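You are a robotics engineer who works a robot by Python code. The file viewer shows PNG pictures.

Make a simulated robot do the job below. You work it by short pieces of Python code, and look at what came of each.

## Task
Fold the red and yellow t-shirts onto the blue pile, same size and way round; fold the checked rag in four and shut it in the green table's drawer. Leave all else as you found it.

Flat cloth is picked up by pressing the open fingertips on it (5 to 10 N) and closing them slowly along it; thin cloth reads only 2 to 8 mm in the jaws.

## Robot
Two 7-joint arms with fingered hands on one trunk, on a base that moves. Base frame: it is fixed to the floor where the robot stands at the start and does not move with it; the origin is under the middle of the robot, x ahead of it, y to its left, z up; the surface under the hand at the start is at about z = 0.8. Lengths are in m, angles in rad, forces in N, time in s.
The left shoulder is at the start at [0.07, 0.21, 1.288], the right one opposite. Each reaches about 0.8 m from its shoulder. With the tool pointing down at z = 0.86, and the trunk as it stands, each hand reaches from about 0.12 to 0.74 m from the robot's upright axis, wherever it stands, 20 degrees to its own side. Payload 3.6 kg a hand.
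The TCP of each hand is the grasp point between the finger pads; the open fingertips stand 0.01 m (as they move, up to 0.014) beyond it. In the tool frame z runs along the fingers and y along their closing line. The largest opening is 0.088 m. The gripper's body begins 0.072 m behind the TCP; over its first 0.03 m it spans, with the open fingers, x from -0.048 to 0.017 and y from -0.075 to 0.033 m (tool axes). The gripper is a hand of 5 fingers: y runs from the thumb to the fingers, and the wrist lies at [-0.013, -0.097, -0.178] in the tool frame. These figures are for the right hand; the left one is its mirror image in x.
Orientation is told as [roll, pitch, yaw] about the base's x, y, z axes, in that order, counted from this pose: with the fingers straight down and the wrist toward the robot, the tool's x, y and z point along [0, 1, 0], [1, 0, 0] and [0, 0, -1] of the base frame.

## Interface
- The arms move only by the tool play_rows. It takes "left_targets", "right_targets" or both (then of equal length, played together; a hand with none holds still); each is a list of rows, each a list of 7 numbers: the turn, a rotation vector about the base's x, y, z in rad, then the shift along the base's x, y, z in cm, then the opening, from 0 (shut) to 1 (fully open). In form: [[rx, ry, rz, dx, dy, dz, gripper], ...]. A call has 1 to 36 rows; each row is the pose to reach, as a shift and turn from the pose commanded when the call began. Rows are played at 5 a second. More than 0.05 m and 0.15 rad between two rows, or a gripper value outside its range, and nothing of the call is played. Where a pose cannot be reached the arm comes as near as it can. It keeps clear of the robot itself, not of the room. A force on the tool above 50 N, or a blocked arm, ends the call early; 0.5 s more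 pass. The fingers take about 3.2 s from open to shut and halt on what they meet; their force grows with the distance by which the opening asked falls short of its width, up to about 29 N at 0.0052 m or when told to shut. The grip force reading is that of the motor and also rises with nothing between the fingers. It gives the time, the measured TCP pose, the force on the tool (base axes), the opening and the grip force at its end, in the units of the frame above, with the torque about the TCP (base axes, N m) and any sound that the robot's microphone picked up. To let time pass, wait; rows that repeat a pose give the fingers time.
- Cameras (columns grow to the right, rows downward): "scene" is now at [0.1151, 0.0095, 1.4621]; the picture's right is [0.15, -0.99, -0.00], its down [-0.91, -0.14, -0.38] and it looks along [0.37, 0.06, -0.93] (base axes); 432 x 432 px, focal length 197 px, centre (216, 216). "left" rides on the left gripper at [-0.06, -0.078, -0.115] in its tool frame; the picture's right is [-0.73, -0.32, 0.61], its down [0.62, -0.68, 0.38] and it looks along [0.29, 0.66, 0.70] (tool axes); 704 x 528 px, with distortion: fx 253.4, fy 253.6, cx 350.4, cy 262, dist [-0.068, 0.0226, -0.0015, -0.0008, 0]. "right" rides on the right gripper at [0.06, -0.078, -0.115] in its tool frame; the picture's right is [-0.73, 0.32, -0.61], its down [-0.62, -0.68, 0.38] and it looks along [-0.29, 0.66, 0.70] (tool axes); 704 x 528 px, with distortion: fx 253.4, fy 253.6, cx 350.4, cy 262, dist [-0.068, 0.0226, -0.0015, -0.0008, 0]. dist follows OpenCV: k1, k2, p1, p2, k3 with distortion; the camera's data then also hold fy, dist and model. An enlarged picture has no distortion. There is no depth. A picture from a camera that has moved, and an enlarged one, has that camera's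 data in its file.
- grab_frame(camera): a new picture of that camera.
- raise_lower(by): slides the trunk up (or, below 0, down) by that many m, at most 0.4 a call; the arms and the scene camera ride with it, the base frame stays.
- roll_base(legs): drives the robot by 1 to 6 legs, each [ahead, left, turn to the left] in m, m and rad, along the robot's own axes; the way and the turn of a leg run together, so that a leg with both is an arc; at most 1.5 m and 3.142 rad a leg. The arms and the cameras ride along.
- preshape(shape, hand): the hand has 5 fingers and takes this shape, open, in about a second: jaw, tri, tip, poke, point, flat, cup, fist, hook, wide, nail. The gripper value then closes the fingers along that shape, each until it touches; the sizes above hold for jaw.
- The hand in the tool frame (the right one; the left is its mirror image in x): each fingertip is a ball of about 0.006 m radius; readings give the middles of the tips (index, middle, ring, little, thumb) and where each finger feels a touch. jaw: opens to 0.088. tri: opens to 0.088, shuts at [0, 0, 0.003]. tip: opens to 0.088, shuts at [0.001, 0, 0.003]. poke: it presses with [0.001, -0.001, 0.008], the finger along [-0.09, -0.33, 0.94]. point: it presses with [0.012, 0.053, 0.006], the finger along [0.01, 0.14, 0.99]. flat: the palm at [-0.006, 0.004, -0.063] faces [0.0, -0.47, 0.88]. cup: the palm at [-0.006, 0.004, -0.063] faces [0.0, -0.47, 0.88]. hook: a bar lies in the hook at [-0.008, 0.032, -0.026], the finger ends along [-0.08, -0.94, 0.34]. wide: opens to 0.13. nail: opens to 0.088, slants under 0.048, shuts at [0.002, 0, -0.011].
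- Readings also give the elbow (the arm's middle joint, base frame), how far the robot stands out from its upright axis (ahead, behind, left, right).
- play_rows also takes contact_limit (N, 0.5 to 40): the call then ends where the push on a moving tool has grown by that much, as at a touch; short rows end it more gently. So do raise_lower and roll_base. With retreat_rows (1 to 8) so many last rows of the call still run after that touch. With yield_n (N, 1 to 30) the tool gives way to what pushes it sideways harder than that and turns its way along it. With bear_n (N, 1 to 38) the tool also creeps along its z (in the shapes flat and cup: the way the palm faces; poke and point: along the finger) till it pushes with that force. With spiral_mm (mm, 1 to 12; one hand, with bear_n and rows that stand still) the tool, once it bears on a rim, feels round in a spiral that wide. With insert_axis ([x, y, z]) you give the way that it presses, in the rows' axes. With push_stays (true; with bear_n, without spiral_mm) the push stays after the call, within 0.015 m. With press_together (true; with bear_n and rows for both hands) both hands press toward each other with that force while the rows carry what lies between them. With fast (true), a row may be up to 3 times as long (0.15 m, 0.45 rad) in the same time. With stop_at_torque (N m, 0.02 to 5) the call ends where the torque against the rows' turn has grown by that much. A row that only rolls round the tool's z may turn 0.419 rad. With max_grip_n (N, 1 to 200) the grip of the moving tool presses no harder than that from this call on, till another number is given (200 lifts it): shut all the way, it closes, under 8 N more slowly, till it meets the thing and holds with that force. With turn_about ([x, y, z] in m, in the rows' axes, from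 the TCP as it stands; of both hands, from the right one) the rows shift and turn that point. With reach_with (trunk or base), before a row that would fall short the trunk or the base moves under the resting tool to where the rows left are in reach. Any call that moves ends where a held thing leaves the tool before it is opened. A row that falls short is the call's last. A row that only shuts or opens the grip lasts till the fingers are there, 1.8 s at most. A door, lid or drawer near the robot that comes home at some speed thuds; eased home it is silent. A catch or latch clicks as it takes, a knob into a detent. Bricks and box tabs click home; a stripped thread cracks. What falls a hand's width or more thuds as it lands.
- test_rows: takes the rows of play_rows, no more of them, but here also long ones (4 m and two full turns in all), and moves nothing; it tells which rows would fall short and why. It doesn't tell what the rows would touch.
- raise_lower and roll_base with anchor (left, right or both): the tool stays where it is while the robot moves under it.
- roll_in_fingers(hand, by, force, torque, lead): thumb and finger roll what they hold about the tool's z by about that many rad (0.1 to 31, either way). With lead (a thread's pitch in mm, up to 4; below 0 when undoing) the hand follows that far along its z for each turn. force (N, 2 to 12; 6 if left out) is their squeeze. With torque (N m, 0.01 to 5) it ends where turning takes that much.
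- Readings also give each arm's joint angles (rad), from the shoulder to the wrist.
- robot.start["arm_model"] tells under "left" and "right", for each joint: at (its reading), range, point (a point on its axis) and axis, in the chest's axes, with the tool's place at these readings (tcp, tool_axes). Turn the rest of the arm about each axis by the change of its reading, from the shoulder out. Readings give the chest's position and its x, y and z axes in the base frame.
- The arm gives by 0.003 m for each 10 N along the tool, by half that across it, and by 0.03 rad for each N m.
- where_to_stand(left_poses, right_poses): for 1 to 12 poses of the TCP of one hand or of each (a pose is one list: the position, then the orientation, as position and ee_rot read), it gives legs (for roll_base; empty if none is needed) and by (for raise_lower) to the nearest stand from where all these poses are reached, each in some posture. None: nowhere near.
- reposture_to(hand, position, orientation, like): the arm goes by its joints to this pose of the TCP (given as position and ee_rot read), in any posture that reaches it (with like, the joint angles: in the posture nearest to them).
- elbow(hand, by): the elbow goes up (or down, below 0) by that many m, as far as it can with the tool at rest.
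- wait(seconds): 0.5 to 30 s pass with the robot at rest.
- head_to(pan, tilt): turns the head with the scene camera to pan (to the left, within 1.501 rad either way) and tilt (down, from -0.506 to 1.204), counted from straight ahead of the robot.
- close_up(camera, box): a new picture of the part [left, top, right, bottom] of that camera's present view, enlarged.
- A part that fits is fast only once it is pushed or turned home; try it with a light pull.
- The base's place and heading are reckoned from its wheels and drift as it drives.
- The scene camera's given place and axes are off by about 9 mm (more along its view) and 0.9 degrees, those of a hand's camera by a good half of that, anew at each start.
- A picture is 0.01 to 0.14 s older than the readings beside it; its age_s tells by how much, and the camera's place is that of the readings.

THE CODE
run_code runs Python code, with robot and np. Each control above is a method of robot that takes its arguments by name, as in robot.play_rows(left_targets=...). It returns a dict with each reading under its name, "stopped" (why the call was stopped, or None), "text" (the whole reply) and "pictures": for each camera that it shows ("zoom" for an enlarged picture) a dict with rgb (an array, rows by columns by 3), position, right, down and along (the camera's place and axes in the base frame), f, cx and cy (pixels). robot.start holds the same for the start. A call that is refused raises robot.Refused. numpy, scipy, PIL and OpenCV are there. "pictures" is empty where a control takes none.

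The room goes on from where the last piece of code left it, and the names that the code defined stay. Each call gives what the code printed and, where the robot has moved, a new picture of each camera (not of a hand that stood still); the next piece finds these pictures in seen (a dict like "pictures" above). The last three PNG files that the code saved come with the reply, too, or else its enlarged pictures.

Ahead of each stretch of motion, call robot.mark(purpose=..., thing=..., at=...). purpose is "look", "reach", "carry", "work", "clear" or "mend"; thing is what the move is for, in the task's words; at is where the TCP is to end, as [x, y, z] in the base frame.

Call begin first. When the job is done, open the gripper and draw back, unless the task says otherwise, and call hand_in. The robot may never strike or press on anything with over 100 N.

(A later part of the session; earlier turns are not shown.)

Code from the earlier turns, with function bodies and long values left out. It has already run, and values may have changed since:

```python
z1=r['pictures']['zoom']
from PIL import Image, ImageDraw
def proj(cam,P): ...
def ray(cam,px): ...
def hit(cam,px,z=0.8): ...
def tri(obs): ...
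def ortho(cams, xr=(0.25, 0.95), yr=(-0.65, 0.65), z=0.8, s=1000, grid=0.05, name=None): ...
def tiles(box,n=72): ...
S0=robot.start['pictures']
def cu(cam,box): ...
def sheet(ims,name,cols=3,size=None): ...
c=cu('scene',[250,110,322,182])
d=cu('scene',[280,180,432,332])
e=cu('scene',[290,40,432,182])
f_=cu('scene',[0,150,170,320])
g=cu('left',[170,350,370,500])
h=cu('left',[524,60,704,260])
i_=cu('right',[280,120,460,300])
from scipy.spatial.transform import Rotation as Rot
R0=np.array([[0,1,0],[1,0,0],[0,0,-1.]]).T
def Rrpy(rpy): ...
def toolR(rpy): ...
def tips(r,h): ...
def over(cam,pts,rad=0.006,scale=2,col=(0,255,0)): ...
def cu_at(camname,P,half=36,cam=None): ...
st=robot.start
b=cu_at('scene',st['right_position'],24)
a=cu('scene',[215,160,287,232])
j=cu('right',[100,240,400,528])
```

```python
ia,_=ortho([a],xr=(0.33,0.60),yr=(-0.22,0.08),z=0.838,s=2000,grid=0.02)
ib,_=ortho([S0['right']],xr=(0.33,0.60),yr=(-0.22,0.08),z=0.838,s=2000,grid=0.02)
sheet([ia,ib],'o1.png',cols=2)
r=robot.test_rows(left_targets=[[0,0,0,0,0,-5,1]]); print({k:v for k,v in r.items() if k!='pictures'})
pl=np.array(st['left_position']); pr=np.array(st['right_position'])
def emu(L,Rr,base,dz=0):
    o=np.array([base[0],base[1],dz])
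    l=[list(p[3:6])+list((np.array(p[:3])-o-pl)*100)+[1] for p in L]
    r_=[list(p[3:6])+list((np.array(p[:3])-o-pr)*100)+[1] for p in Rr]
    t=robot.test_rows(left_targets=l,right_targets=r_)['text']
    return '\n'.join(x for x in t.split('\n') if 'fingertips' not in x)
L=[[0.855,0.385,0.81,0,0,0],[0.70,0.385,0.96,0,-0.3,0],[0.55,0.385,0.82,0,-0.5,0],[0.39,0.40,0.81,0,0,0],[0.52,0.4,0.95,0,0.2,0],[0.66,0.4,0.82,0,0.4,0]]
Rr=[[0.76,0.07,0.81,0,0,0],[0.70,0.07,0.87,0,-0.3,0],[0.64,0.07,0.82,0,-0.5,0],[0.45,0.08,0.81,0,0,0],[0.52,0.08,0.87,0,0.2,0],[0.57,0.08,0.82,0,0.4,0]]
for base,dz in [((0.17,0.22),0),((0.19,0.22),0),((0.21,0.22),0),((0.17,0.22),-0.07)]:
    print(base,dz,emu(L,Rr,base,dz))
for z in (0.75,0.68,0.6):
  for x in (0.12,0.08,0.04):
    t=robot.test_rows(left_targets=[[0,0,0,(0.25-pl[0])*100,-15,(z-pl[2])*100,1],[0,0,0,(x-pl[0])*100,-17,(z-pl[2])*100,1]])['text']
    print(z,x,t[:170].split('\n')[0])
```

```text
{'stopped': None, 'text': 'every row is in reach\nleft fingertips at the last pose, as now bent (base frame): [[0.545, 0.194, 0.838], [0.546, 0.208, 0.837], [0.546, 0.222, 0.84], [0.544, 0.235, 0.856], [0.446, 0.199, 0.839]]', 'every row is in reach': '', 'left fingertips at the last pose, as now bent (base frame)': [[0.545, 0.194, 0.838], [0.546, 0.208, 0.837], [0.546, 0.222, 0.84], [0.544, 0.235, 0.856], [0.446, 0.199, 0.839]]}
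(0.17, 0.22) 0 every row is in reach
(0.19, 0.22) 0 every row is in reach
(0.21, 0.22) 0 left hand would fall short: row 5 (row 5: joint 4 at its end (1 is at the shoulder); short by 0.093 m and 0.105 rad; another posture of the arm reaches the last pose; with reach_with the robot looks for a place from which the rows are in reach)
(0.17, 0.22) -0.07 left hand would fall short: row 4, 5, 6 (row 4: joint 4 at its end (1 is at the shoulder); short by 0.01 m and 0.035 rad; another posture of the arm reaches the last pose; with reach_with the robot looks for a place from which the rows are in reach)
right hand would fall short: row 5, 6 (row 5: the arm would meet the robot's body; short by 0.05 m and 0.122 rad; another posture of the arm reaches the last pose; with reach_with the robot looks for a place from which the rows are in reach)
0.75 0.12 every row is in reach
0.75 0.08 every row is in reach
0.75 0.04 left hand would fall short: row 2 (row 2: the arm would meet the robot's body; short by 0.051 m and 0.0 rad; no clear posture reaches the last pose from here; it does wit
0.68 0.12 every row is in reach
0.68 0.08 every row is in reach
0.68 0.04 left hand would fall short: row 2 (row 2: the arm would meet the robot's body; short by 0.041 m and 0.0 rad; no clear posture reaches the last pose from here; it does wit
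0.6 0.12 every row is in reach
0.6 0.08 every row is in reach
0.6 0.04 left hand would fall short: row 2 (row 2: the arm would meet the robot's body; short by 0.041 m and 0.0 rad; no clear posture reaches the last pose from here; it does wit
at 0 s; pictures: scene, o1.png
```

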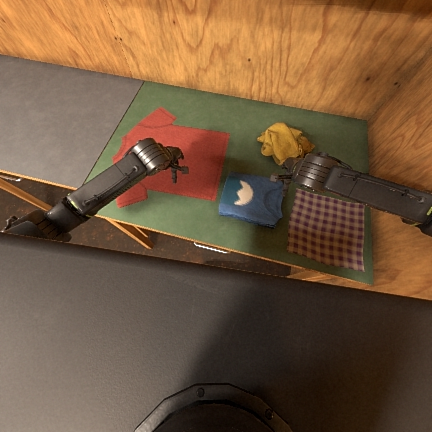

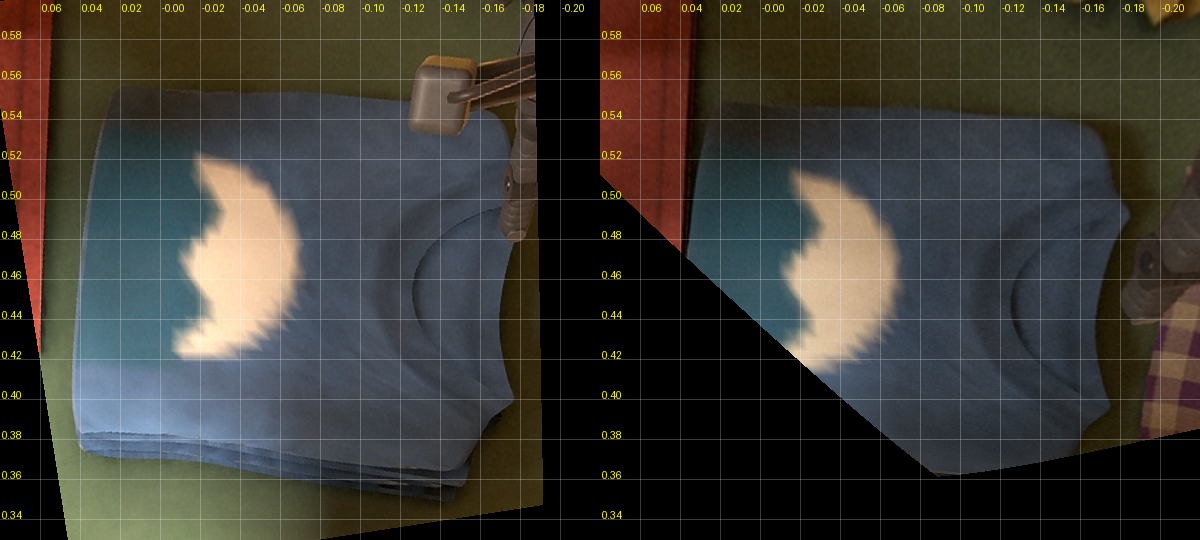

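```python
from scipy.interpolate import PchipInterpolator
from scipy.spatial.transform import Slerp
last=robot.start
G={'left':1.0,'right':1.0}
def upd(r):
    global last
    if 'left_position' in r: last=r
    return r
def show(r,hands=('left','right')):
    print('t',r.get('t'),'stopped',r.get('stopped'))
    for h in hands:
        print(' ',h,r[h+'_position'],r[h+'_ee_rot'],'F',r[h+'_wrist_force'],'w',r[h+'_grip_width'],'g',r[h+'_grasp_force'],'elb',r[h+'_elbow'])
    known=('_position','_ee_rot','_wrist_force','_ft_torque','_grip_width','_grasp_force','_shape','_fingertips','_joint angles','_elbow')
    for ln in r['text'].split('\n'):
        k=ln.split(':')[0]
        if k in('t','chest axes','trunk travel left (down, up)','head pan, tilt','stands out','chest position','robot x, y, heading') or any(k.endswith(s) for s in known): continue
        print('  |',ln[:400])
def pose(h): return np.array(last[h+'_position']),np.array(last[h+'_ee_rot'])
def W(p,rpy=None,g=None): return (np.array(p,float),None if rpy is None else np.array(rpy,float),g)
def _curve(h,wps):
    p0,e0=pose(h); P=[p0]; E=[e0]; g=[G[h]]
    for p,e,gg in wps:
        P.append(np.array(p,float)); E.append(E[-1] if e is None else np.array(e,float)); g.append(g[-1] if gg is None else gg)
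    return np.array(P),Rot.from_euler('xyz',np.array(E)),np.array(g,float)
def plan(left=None,right=None,step=0.03,astep=0.11,gstep=0.09,ease=True,hold=0,nmin=1):
    """waypoint lists (same count for both hands) -> rows, smooth through the waypoints"""
    C={h:_curve(h,w) for h,w in(('left',left),('right',right)) if w}
    n=len(next(iter(C.values()))[0])
    dur=np.zeros(n-1)
    for P,Rr,g in C.values():
        assert len(P)==n
        dur=np.maximum(dur,np.linalg.norm(np.diff(P,axis=0),axis=1)/step)
        dur=np.maximum(dur,(Rr[1:]*Rr[:-1].inv()).magnitude()/astep)
        dur=np.maximum(dur,np.abs(np.diff(g))/gstep)
    dur=np.maximum(dur,0.2); T=np.r_[0,np.cumsum(dur)]
    N=max(nmin,int(np.ceil(T[-1]+(1.5 if ease and T[-1]>2 else 0))))
    while True:
        if ease and N>=4:
            v=np.ones(N); v[0]=0.55; v[-1]=0.4; v[-2]=0.8
        else: v=np.ones(N)
        ts=np.minimum(np.cumsum(v)/v.sum()*T[-1],T[-1]); out={}; ok=True
        for h,(P,Rr,g) in C.items():
            pp=PchipInterpolator(T,P)(ts) if n>2 else P[0]+np.outer(ts/T[-1],P[1]-P[0])
            rr=Slerp(T,Rr)(ts); gg=np.interp(ts,T,g)
            rows=np.c_[(rr*Rr[0].inv()).as_rotvec(),(pp-P[0])*100,np.clip(gg,0,1)]
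            d=np.diff(np.vstack([np.zeros(7),rows]),axis=0)
            if np.linalg.norm(d[:,3:6],axis=1).max()>4.8 or np.linalg.norm(d[:,:3],axis=1).max()>0.145: ok=False
            rows=np.vstack([rows]+[rows[-1:]]*hold)
            out[h+'_targets']=np.round(rows,4).tolist()
        if ok: return out
        N+=1
def test(rows):
    t=robot.test_rows(**rows)['text']
    return '\n'.join(x for x in t.split('\n') if 'fingertips' not in x)
def play(rows,quiet=False,**kw):
    r=upd(robot.play_rows(**rows,**kw))
    for h in('left','right'):
        if h+'_targets' in rows: G[h]=rows[h+'_targets'][-1][6]
    if not quiet: show(r,[h for h in('left','right') if h+'_targets' in rows])
    return r
PK=('step','astep','gstep','ease','hold','nmin')
def go(left=None,right=None,check=True,**kw):
    rows=plan(left,right,**{k:v for k,v in kw.items() if k in PK})
    n=len(next(iter(rows.values())))
    assert n<=36,'too many rows %d'%n
    if check:
        t=test(rows)
        if not t.startswith('every row is in reach'): raise RuntimeError(t)
    return play(rows,**{k:v for k,v in kw.items() if k not in PK})
def snap(c): return robot.grab_frame(camera=c)['pictures'][c]
def smap(xr,yr,z=0.803,s=1500,grid=0.05,name=None,n=100):
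    sc=snap('scene')
    cs=np.array([[x,y,z] for x in xr for y in yr]); uv,dz=proj(sc,cs)
    lo=np.clip(uv.min(0),0,432); hi=np.clip(uv.max(0),0,432)
    T=[]
    nx=int(np.ceil((hi[0]-lo[0])/(n-2))); ny=int(np.ceil((hi[1]-lo[1])/(n-2)))
    for a_ in range(nx):
        for b_ in range(ny):
            l=int(min(lo[0]+a_*(n-2),432-n)); t=int(min(lo[1]+b_*(n-2),432-n))
            T.append(cu('scene',[l,t,l+n,t+n]))
    return ortho([sc]+T,xr,yr,z,s,grid,name)
robot.mark(purpose='reach',thing='red t-shirt',at=[0.676,0.419,0.889])
r=upd(robot.roll_base(legs=[[0.18,0.22,0.0]])); print(r['text'])
```

```text
t: 2.4
left_position: [0.6753, 0.4227, 0.889]
left_ee_rot: [-0.002, 0.003, 0.003]
left_wrist_force: [0.2, -0.2, -0.3]
left_ft_torque: [0.03, 0.03, 0.01]
left_grip_width: 0.0877
left_grasp_force: 0.0
left_shape: jaw
left_fingertips: [[-0.0053, 0.048, 0.0019], [0.0082, 0.0496, 0.0033], [0.0228, 0.0499, -0.0004], [0.0366, 0.0487, -0.0163], [0.0005, -0.0496, 0.0004]]
left_joint angles: [0.318, 0.698, -0.686, 1.904, 0.29, -1.199, 0.801]
left_elbow: [0.346, 0.615, 1.061]
right_position: [0.6705, 0.0702, 0.9159]
right_ee_rot: [-0.002, 0.003, 0.004]
right_wrist_force: [0.3, 0.1, 0.2]
right_ft_torque: [-0.01, 0.03, -0.04]
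right_grip_width: 0.0877
right_grasp_force: 0.0
right_shape: jaw
right_fingertips: [[0.0054, 0.0492, 0.0018], [-0.0094, 0.0497, 0.0028], [-0.0227, 0.0496, 0.0003], [-0.0358, 0.0474, -0.0166], [-0.0001, -0.0505, 0.0011]]
right_joint angles: [0.956, 0.834, -1.482, 1.977, 0.405, -1.197, 1.351]
right_elbow: [0.438, -0.196, 1.159]
trunk travel left (down, up): [-0.824, 0.116]
robot x, y, heading: [0.1787, 0.2209, 0.005]
stands out: [0.56, 0.27, 0.47, 0.48]
chest position: [0.1828, 0.2222, 1.2881]
chest axes: [[1.0, 0.004, -0.0031], [-0.004, 1.0, -0.0008], [0.0031, 0.0008, 1.0]]
head pan, tilt: [0.154, 1.18]
at 2 s; pictures: scene, right, left
```

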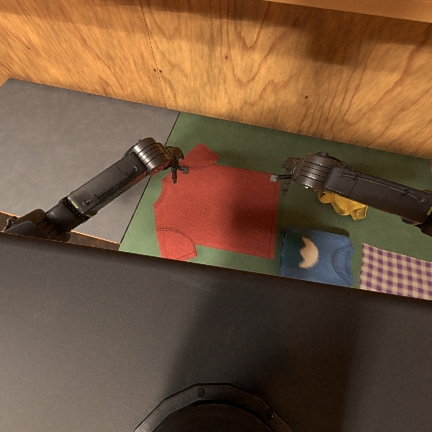

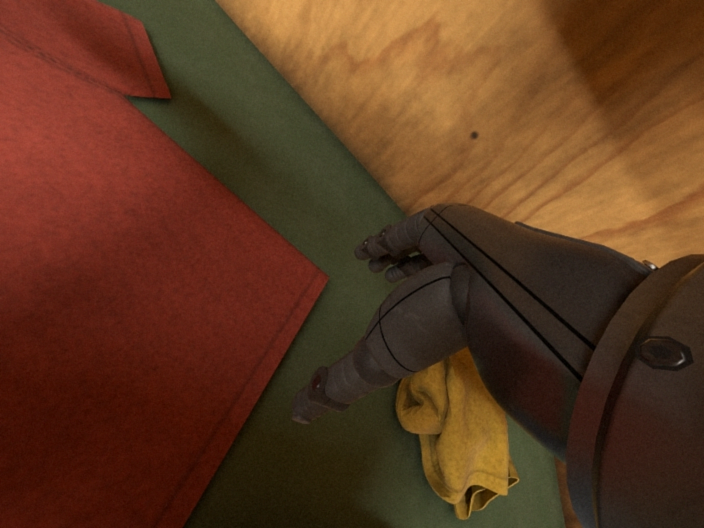

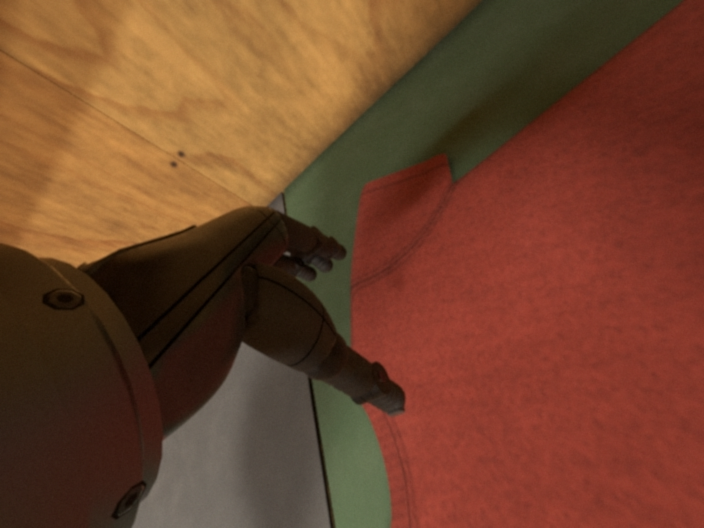

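```python
S1=dict(seen)
smap((0.33,0.93),(-0.0,0.58),s=1600,name='o1.png')
ia,_=ortho([seen['left']],xr=(0.66,0.93),yr=(0.25,0.55),z=0.803,s=2000,grid=0.02)
ib,_=ortho([seen['right']],xr=(0.66,0.93),yr=(0.0,0.42),z=0.803,s=2000,grid=0.02)
sheet([ia,ib],'o2.png',cols=2)
print(tri([(seen['left'],(447,154)),(seen['right'],(171,98))]))
print(tri([(seen['left'],(363,185)),(seen['right'],(141,21))]))
print(tri([(S0['left'],(408,105)),(seen['right'],(329,277))]), hit(seen['right'],(329,277),0.803))
```

```text
(array([0.80898564, 0.29548218, 0.80876738]), [0.0008500735120057346, 0.0008500735120057136])
(array([0.87031058, 0.38341088, 0.80703579]), [9.424476412628849e-05, 9.4244764126153e-05])
(array([0.77132122, 0.04562779, 0.79626629]), [0.003045848676910744, 0.0030458486769107678]) [0.76600742 0.05113085 0.803     ]
at 2 s; pictures: o1.png, o2.png
```

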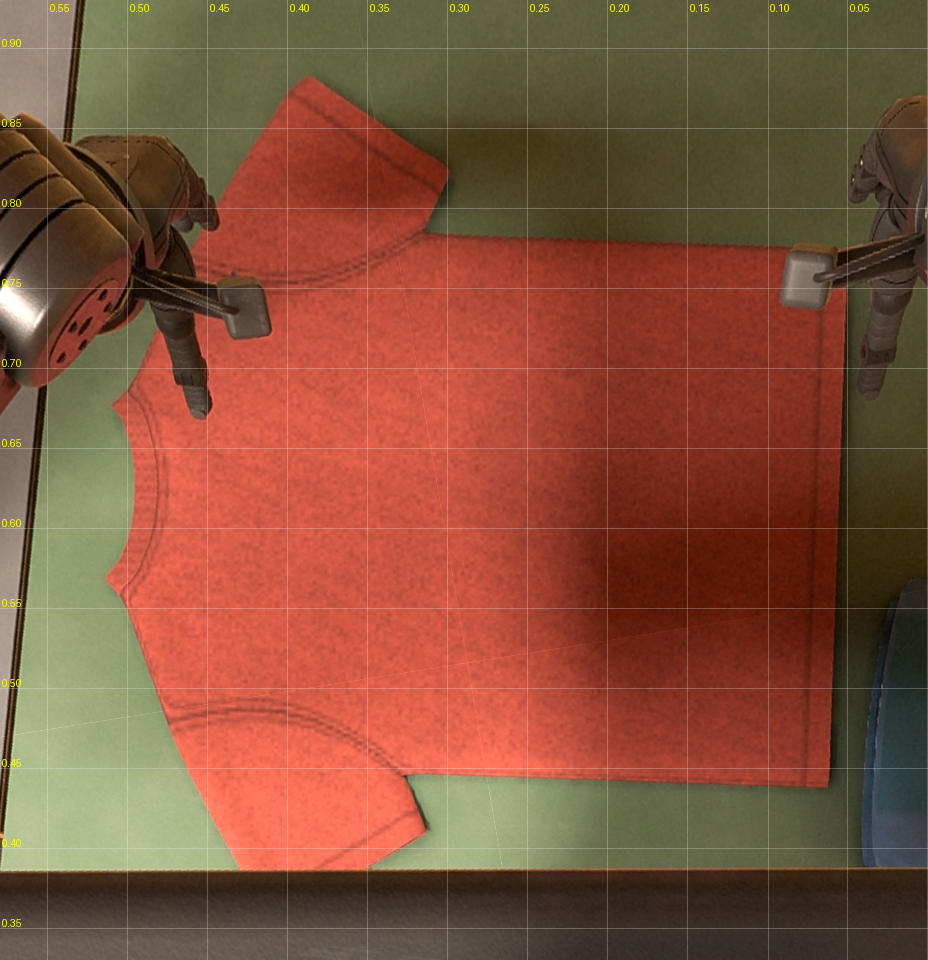

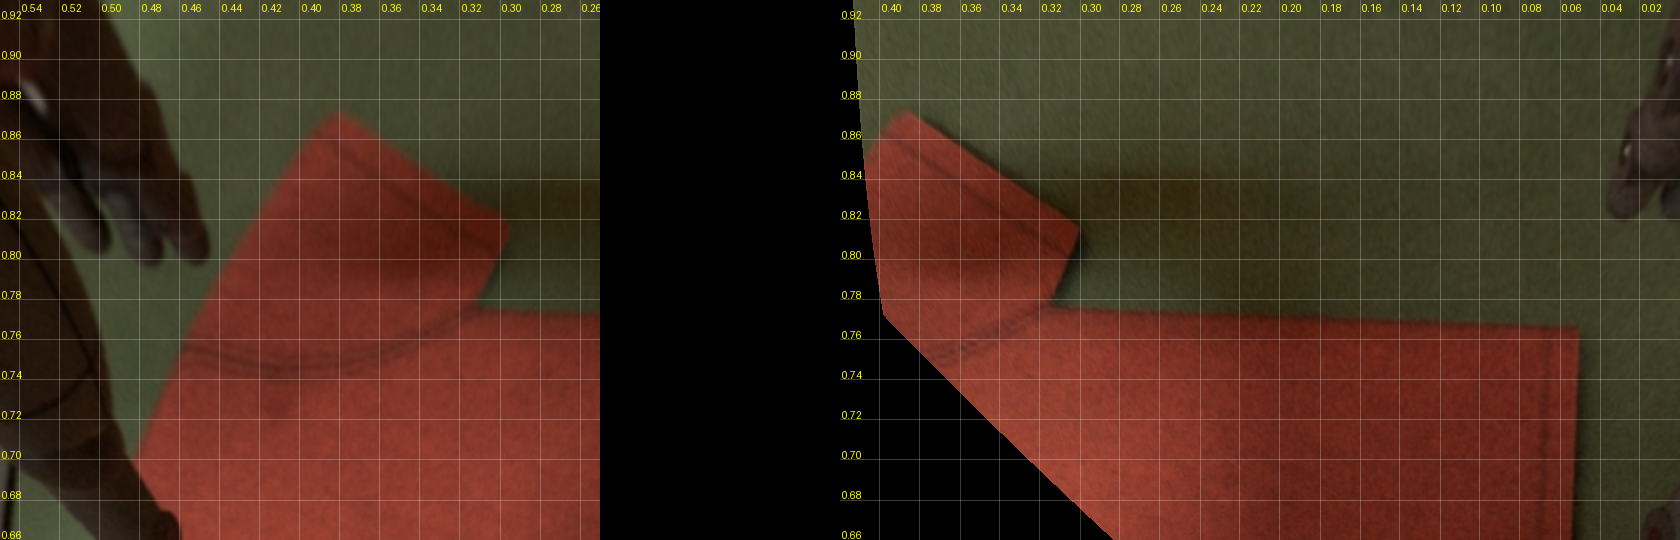

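```python
robot.mark(purpose='reach',thing='red t-shirt',at=[0.840,0.378,0.812])
r=go(left=[W([0.80,0.388,0.865],[0,0,0],0.6),W([0.840,0.378,0.832],[0,0,0],0.42)],
     right=[W([0.735,0.071,0.868],[0,0,0],0.58),W([0.748,0.072,0.832],[0,0,0],0.36)],hold=2,step=0.025,gstep=0.065)
for h in('left','right'): print(h,r[h+'_fingertips'],np.round(tips(r,h),4).tolist())
print(r['chest position'])
```

```text
t 6.4 stopped None
  left [0.8391, 0.3772, 0.8331] [0.0, -0.002, 0.002] F [0.1, -1.2, 0.6] w 0.0374 g 0.1 elb [0.469, 0.483, 1.08]
  right [0.7468, 0.0716, 0.8325] [0.0, 0.002, 0.002] F [0.1, 0.0, 0.1] w 0.0309 g 0.0 elb [0.465, -0.139, 1.127]
  | left_mean force: [0.26, -0.4, 0.19]
  | right_mean force: [0.4, -0.06, 0.27]
  | left joints allow a turn about the tool's z of: [0.698, -0.873]
  | right joints allow a turn about the tool's z of: [0.698, -0.698]
left [[-0.0056, 0.0249, 0.0024], [0.0093, 0.0252, 0.0033], [0.0231, 0.0248, -0.0003], [0.0366, 0.027, -0.0097], [0.0005, -0.0248, 0.0042]] [[0.864, 0.3716, 0.8307], [0.8643, 0.3866, 0.8299], [0.8639, 0.4003, 0.8334], [0.866, 0.4139, 0.8429], [0.8143, 0.3777, 0.8289]]
right [[0.0046, 0.0215, 0.0038], [-0.0084, 0.0213, 0.0035], [-0.023, 0.0214, 0.0001], [-0.0356, 0.0233, -0.0099], [-0.0002, -0.0221, 0.0014]] [[0.7683, 0.0762, 0.8287], [0.7681, 0.0632, 0.829], [0.7682, 0.0486, 0.8324], [0.7702, 0.036, 0.8424], [0.7247, 0.0714, 0.8311]]
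[0.1829, 0.2208, 1.2877]
at 6 s; pictures: scene, right, left
```

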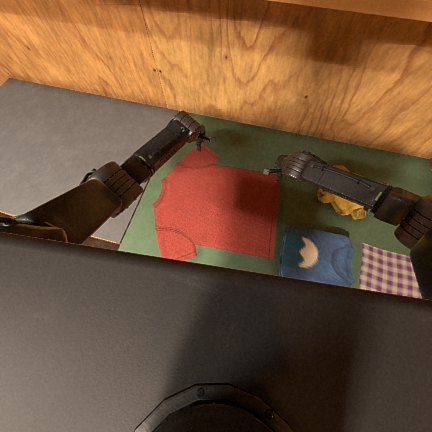

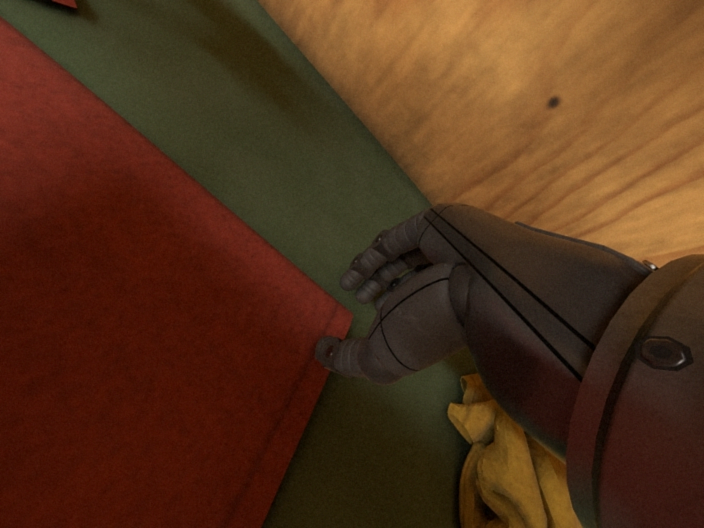

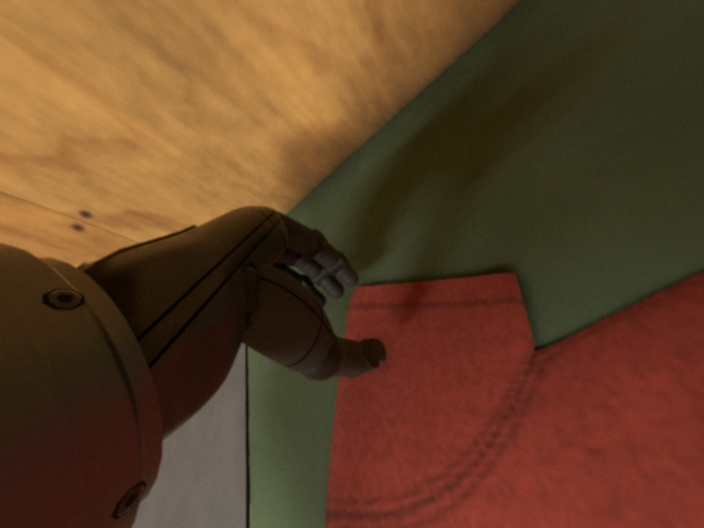

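```python
def land(h,z=0.804,half=70,scale=1):
    T=tips(last,h); Tl=T.copy(); Tl[:,2]=z
    c=cu_at(h,Tl[[0,4]].mean(0),half)
    return over(c,Tl[[0,1,2,4]],rad=0.003,scale=scale),c
il,cl=land('left'); ir,cr=land('right')
sheet([il,ir],'s1.png',cols=2)
print(tri([(S1['left'],(363,185)),(seen['left'],(356,286))]),tri([(S1['left'],(447,154)),(seen['left'],(515,272))]))
print(tri([(S1['right'],(329,277)),(seen['right'],(353,316))]),hit(seen['right'],(353,316),0.803))
```

```text
(array([0.87592788, 0.38328754, 0.80232048]), [0.0008560402130392909, 0.0008560402130391257]) (array([0.81421169, 0.29433195, 0.80288609]), [0.000710255755958555, 0.0007102557559586585])
(array([0.76162133, 0.05311283, 0.8081837 ]), [0.00036636780493867787, 0.0003663678049387177]) [0.76465858 0.05047122 0.803     ]
at 6 s; pictures: s1.png
```

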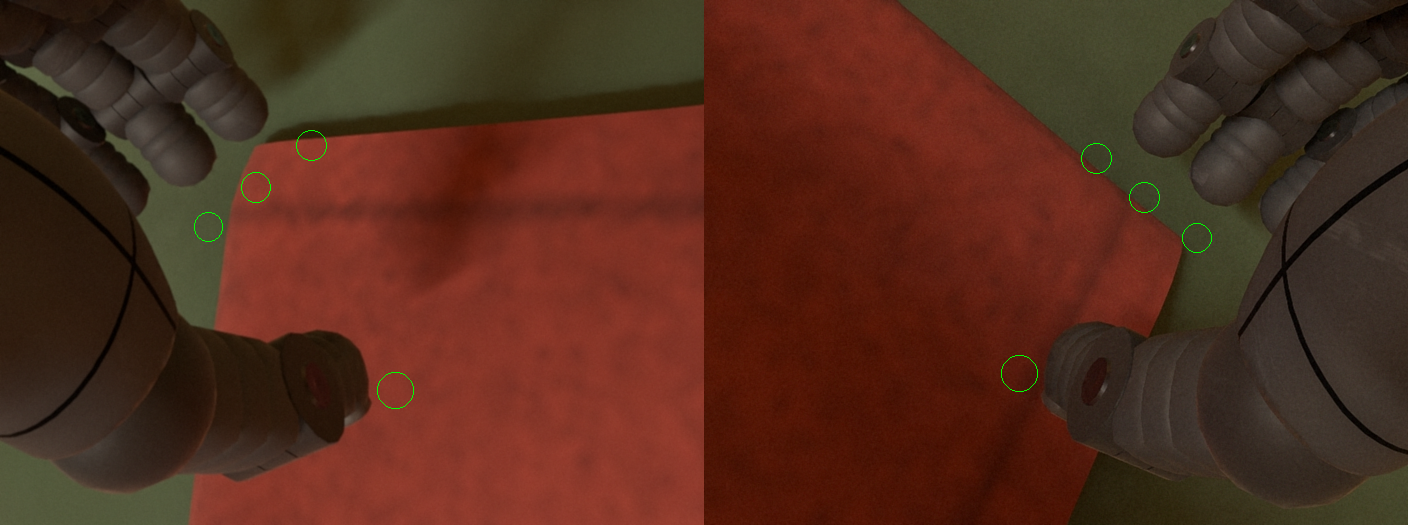

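```python
def rowsd(dxyz,g,rv=(0,0,0)): return list(rv)+[float(x)*100 for x in dxyz]+[float(g)]
fr=[0.4,0.8,1,1,1,1,1,1,1]
rows=dict(left_targets=[rowsd(np.array([-0.002,0,-0.015])*k,G['left']) for k in fr],right_targets=[rowsd(np.array([0.001,0,-0.015])*k,G['right']) for k in fr])
r=play(rows,bear_n=6)
for h in('left','right'): print(h,r[h+'_fingertips'],np.round(tips(r,h),4).tolist())
def handz(half=70,name='s1.png',hands=('left','right')):
    cs=[cu_at(h,pose(h)[0],half) for h in hands]; sheet(cs,name,cols=2); return cs
handz();
```

```text
t 8.9 stopped None
  left [0.8367, 0.3771, 0.8116] [0.0, -0.005, 0.002] F [0.9, -0.9, 5.6] w 0.0371 g 0.3 elb [0.471, 0.472, 1.079]
  right [0.7476, 0.0713, 0.8114] [0.0, 0.003, 0.002] F [0.6, 1.4, 6.9] w 0.0303 g 0.1 elb [0.464, -0.129, 1.117]
  | left_mean force: [0.34, -0.84, 5.03]
  | right_mean force: [0.46, 0.85, 5.65]
  | left joints allow a turn about the tool's z of: [0.349, -0.698]
  | right joints allow a turn about the tool's z of: [1.571, -0.524]
left [[-0.0053, 0.0242, 0.0032], [0.0094, 0.0242, 0.0031], [0.0231, 0.0248, -0.0003], [0.0366, 0.027, -0.0097], [0.0005, -0.0248, 0.0042]] [[0.8609, 0.3718, 0.8085], [0.8609, 0.3865, 0.8086], [0.8615, 0.4002, 0.812], [0.8636, 0.4138, 0.8214], [0.8119, 0.3776, 0.8073]]
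right [[0.0046, 0.0215, 0.0038], [-0.0102, 0.0221, 0.0031], [-0.023, 0.0214, 0.0001], [-0.0356, 0.0233, -0.0099], [0.0003, -0.0215, 0.0031]] [[0.7691, 0.0759, 0.8075], [0.7697, 0.0611, 0.8082], [0.769, 0.0483, 0.8112], [0.771, 0.0357, 0.8212], [0.7261, 0.0716, 0.8084]]
at 9 s; pictures: scene, right, left, s1.png
```

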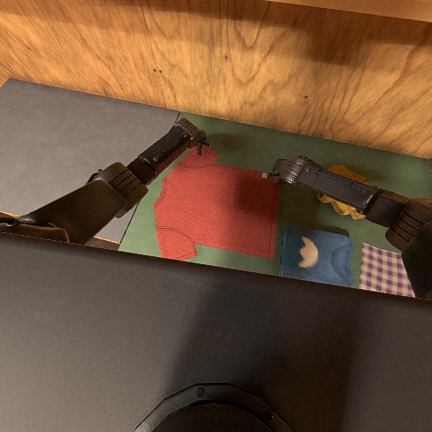

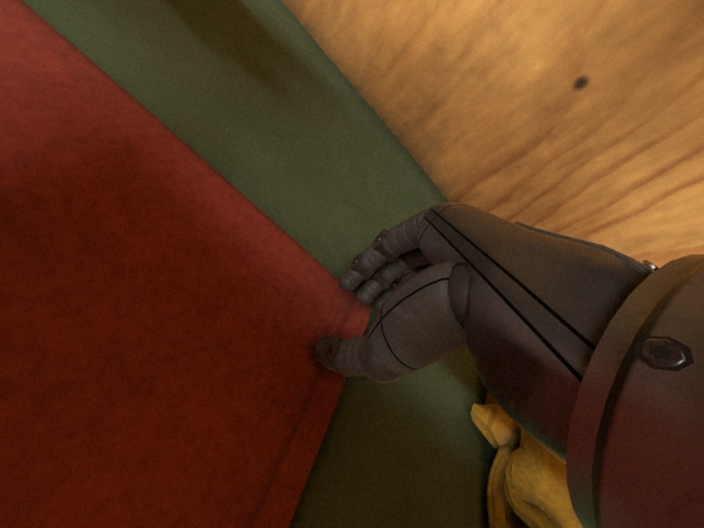

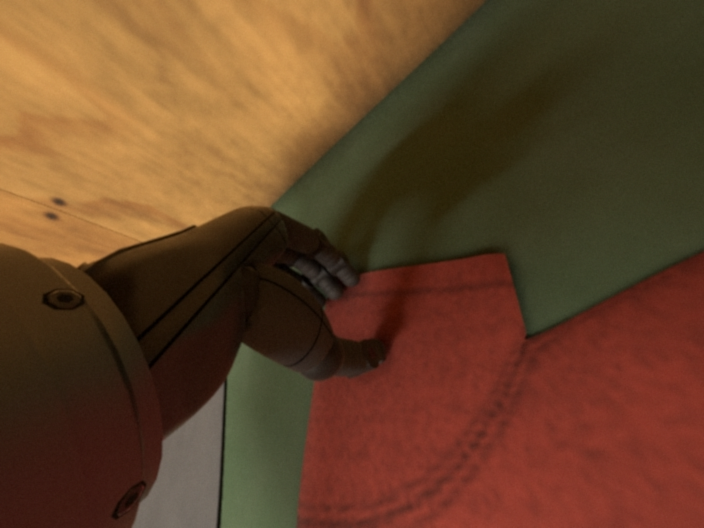

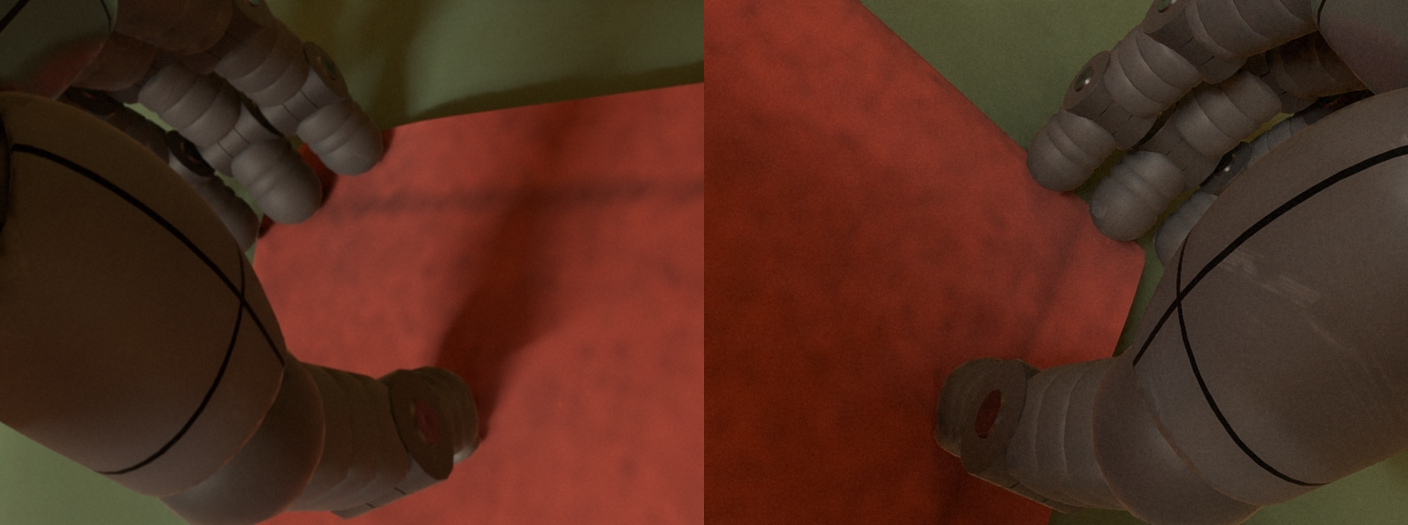

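```python
def pinch(hands,anchor=None,n=10,bear=6,hold=3,**kw):
    """close slowly while bearing; anchor[h]=+1 keeps the fingers in place, -1 the thumb"""
    rows={}
    for h in hands:
        y=toolR(pose(h)[1])[:,1]; a=(anchor or {}).get(h,0); g0=G[h]; rr=[]
        for k in range(1,n+1):
            g=g0*(1-k/n); s=a*min(g0-g,g0-0.05)*0.088/2
            rr.append(rowsd(y*s,g))
        rows[h+'_targets']=rr+[rr[-1]]*hold
    return play(rows,bear_n=bear,**kw)
r=pinch(['left','right'],dict(left=-1,right=-1))
for h in('left','right'): print(h,r[h+'_fingertips'])
handz();
```

```text
t 13.1 stopped None
  left [0.8206, 0.3764, 0.8112] [-0.002, -0.005, 0.002] F [0.2, -0.8, 5.9] w 0.0 g 28.5 elb [0.456, 0.486, 1.067]
  right [0.7335, 0.0717, 0.8113] [0.003, -0.007, 0.002] F [0.5, 0.7, 6.1] w 0.0037 g 28.6 elb [0.456, -0.138, 1.114]
  | left_mean force: [0.82, -0.9, 5.16]
  | right_mean force: [0.13, -0.02, 6.54]
  | left joints allow a turn about the tool's z of: [0.698, -0.873]
  | right joints allow a turn about the tool's z of: [1.745, -0.698]
left [[-0.0059, 0.0012, 0.0039], [0.0088, -0.0016, 0.0022], [0.0233, -0.002, 0.0001], [0.0346, 0.0004, -0.0094], [0.0011, 0.0074, -0.0001]]
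right [[0.0051, 0.0127, 0.0041], [-0.0106, 0.0047, 0.0006], [-0.0227, 0.0033, -0.0001], [-0.0365, 0.0037, -0.0092], [0.0014, 0.0008, -0.0017]]
at 13 s; pictures: scene, right, left, s1.png
```

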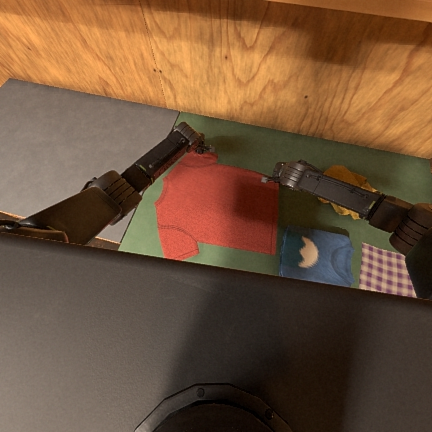

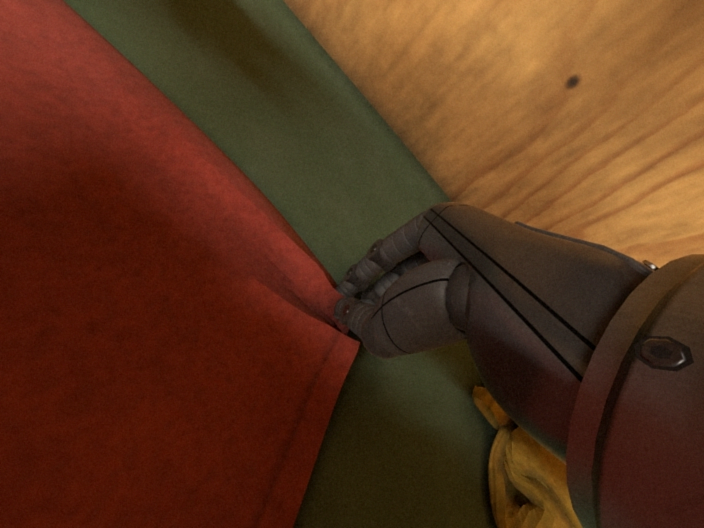

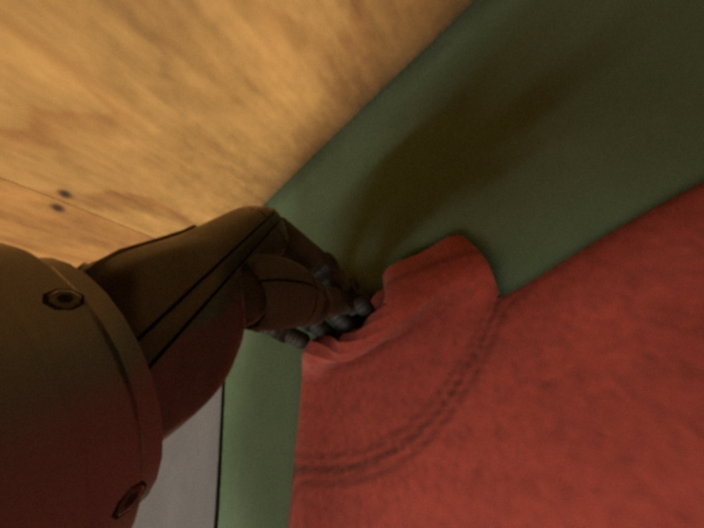

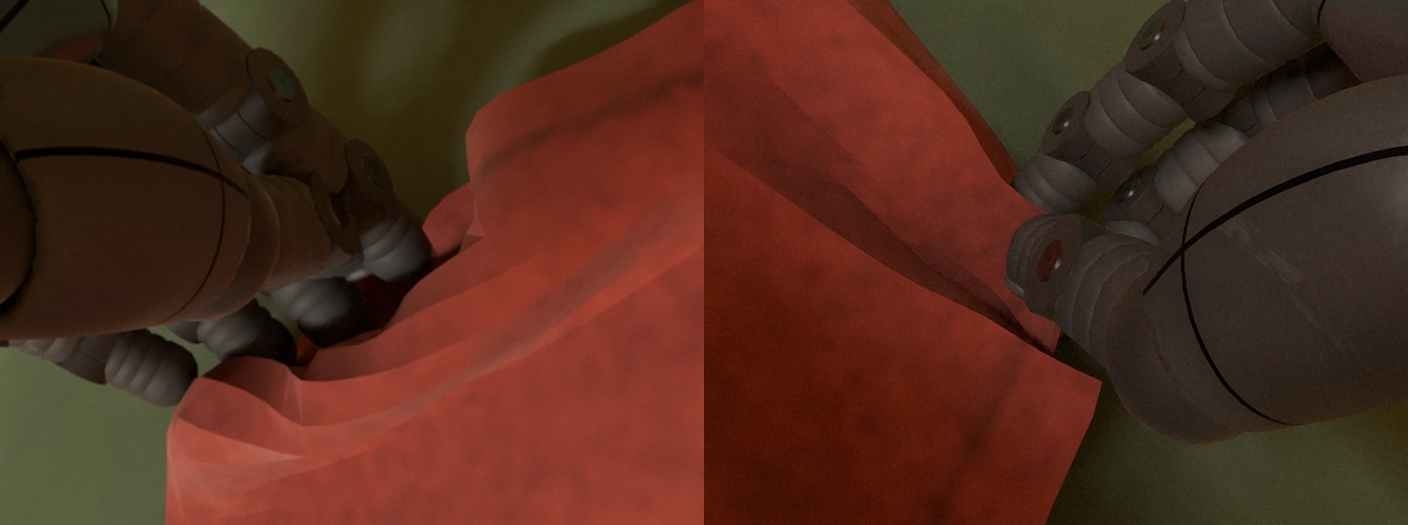

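```python
print(last['text'])
a=cu_at('scene',pose('left')[0],22); b=cu_at('right',pose('left')[0],45); c=cu_at('left',pose('left')[0],44); d=cu_at('right',pose('right')[0],44)
sheet([a,b,over(c,tips(last,'left'),scale=1),over(d,tips(last,'right'),scale=1)],'s1.png',cols=2)
```

```text
t: 13.1
left_position: [0.8206, 0.3764, 0.8112]
left_ee_rot: [-0.002, -0.005, 0.002]
left_wrist_force: [0.2, -0.8, 5.9]
left_mean force: [0.82, -0.9, 5.16]
left_ft_torque: [0.0, 0.0, 0.03]
left_grip_width: 0.0
left_grasp_force: 28.5
left_shape: jaw
left_fingertips: [[-0.0059, 0.0012, 0.0039], [0.0088, -0.0016, 0.0022], [0.0233, -0.002, 0.0001], [0.0346, 0.0004, -0.0094], [0.0011, 0.0074, -0.0001]]
left_joint angles: [0.686, 0.239, -0.761, 0.927, 0.278, -0.801, 0.576]
left_elbow: [0.456, 0.486, 1.067]
right_position: [0.7335, 0.0717, 0.8113]
right_ee_rot: [0.003, -0.007, 0.002]
right_wrist_force: [0.5, 0.7, 6.1]
right_mean force: [0.13, -0.02, 6.54]
right_ft_torque: [0.03, -0.05, -0.03]
right_grip_width: 0.0037
right_grasp_force: 28.6
right_shape: jaw
right_fingertips: [[0.0051, 0.0127, 0.0041], [-0.0106, 0.0047, 0.0006], [-0.0227, 0.0033, -0.0001], [-0.0365, 0.0037, -0.0092], [0.0014, 0.0008, -0.0017]]
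right_joint angles: [0.859, 0.6, -1.492, 1.436, 0.326, -0.876, 1.293]
right_elbow: [0.456, -0.138, 1.114]
left joints allow a turn about the tool's z of: [0.698, -0.873]
right joints allow a turn about the tool's z of: [1.745, -0.698]
trunk travel left (down, up): [-0.824, 0.116]
robot x, y, heading: [0.1787, 0.221, 0.005]
stands out: [0.68, 0.27, 0.34, 0.43]
chest position: [0.1809, 0.2209, 1.2877]
chest axes: [[1.0, 0.004, -0.0016], [-0.004, 1.0, 0.0002], [0.0016, -0.0002, 1.0]]
head pan, tilt: [0.154, 1.18]
at 13 s; pictures: s1.png
```

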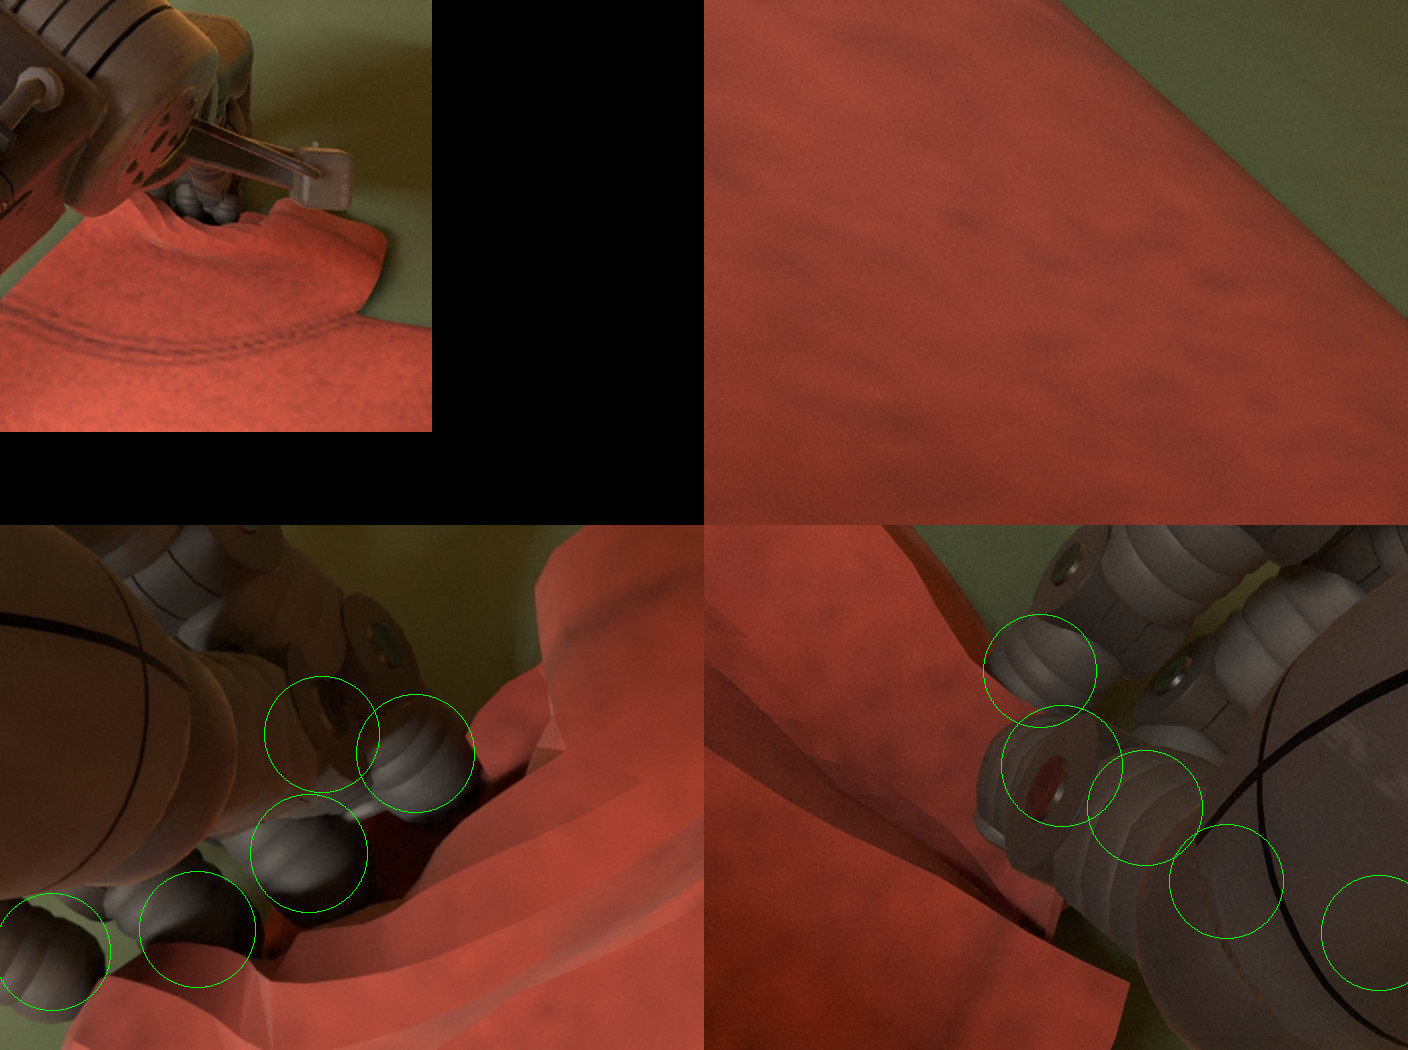

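```python
_show=show
def show(r,hands=('left','right')):
    print('t',r.get('t'),'stopped',r.get('stopped'))
    for h in hands:
        print(' ',h,r[h+'_position'],r[h+'_ee_rot'],'F',r.get(h+'_mean force',r[h+'_wrist_force']),'Tq',r[h+'_ft_torque'],'w',r[h+'_grip_width'],'g',r[h+'_grasp_force'],'elb',r[h+'_elbow'])
        print('    tips',r[h+'_fingertips'])
    known=('_position','_ee_rot','_wrist_force','_ft_torque','_grip_width','_grasp_force','_shape','_fingertips','_joint angles','_elbow','_mean force',"tool's z of")
    for ln in r['text'].split('\n'):
        k=ln.split(':')[0]
        if k in('t','chest axes','trunk travel left (down, up)','head pan, tilt','stands out','chest position','robot x, y, heading') or any(k.endswith(s) for s in known): continue
        print('  |',ln[:400])
robot.mark(purpose='mend',thing='red t-shirt',at=[0.833,0.377,0.811])
n=9
rr=[rowsd([0.012*k/n,0,0],0.52*k/n,(0,-0.08*max(0,(k-5)/4),0)) for k in range(1,n+1)]
r=play(dict(left_targets=rr+[rr[-1]]*4),bear_n=7)
handz();
```

```text
t 16.4 stopped None
  left [0.8312, 0.3767, 0.8137] [0.003, -0.07, 0.0] F [0.74, -0.34, 9.16] Tq [0.08, 0.27, 0.04] w 0.0503 g 0.1 elb [0.456, 0.483, 1.066]
    tips [[-0.0051, 0.028, 0.0041], [0.0089, 0.0299, 0.0029], [0.0235, 0.0289, 0.0002], [0.0359, 0.0314, -0.0106], [0.0004, -0.0335, 0.0029]]
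at 16 s; pictures: scene, left, s1.png
```

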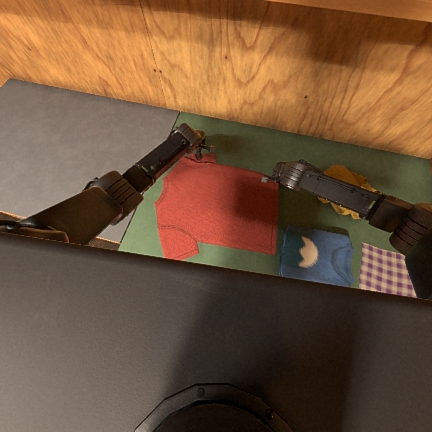

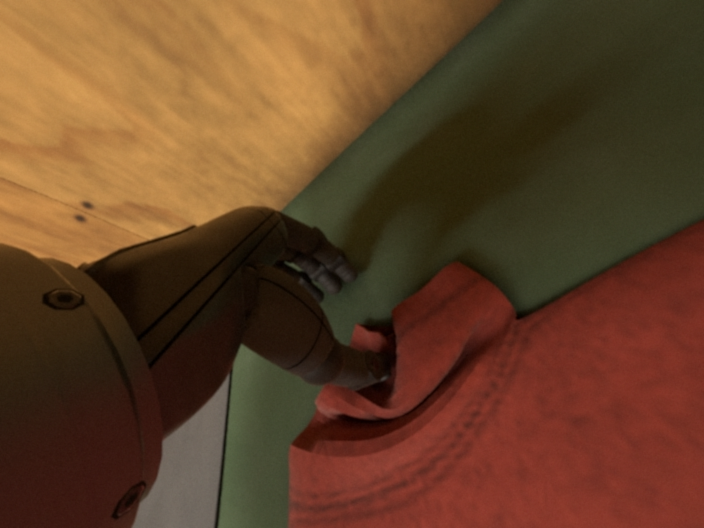

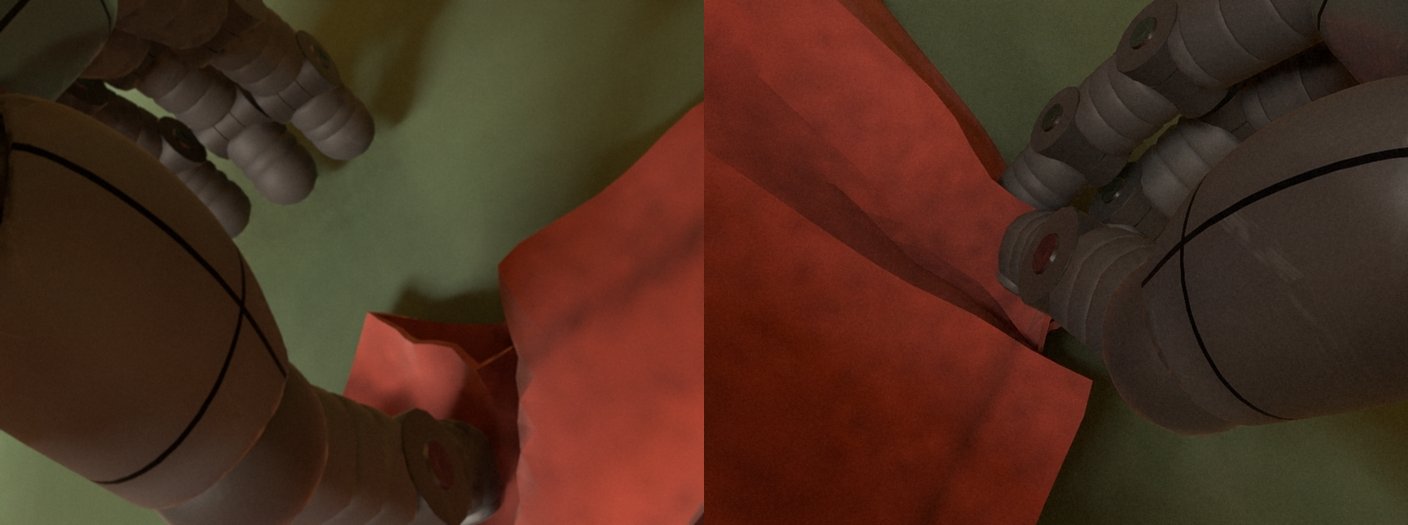

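```python
robot.mark(purpose='reach',thing='red t-shirt',at=[0.853,0.377,0.811])
n=5; g0=G['left']
rr=[rowsd([0.010*k/n,0,0],g0+(0.33-g0)*k/n,(0,0.035*k/n,0)) for k in range(1,n+1)]
r=play(dict(left_targets=rr+[rr[-1]]*3),bear_n=7)
handz(hands=['left']);
```

```text
t 18.7 stopped None
  left [0.843, 0.377, 0.8119] [0.0, -0.047, 0.0] F [1.22, -0.38, 5.63] Tq [0.01, 0.15, 0.02] w 0.0303 g 0.1 elb [0.47, 0.47, 1.0781]
    tips [[-0.0042, 0.0203, 0.004], [0.0091, 0.0199, 0.0032], [0.0232, 0.0211, -0.0004], [0.036, 0.0235, -0.0096], [0.0001, -0.0215, 0.002]]
at 19 s; pictures: scene, left, s1.png
```

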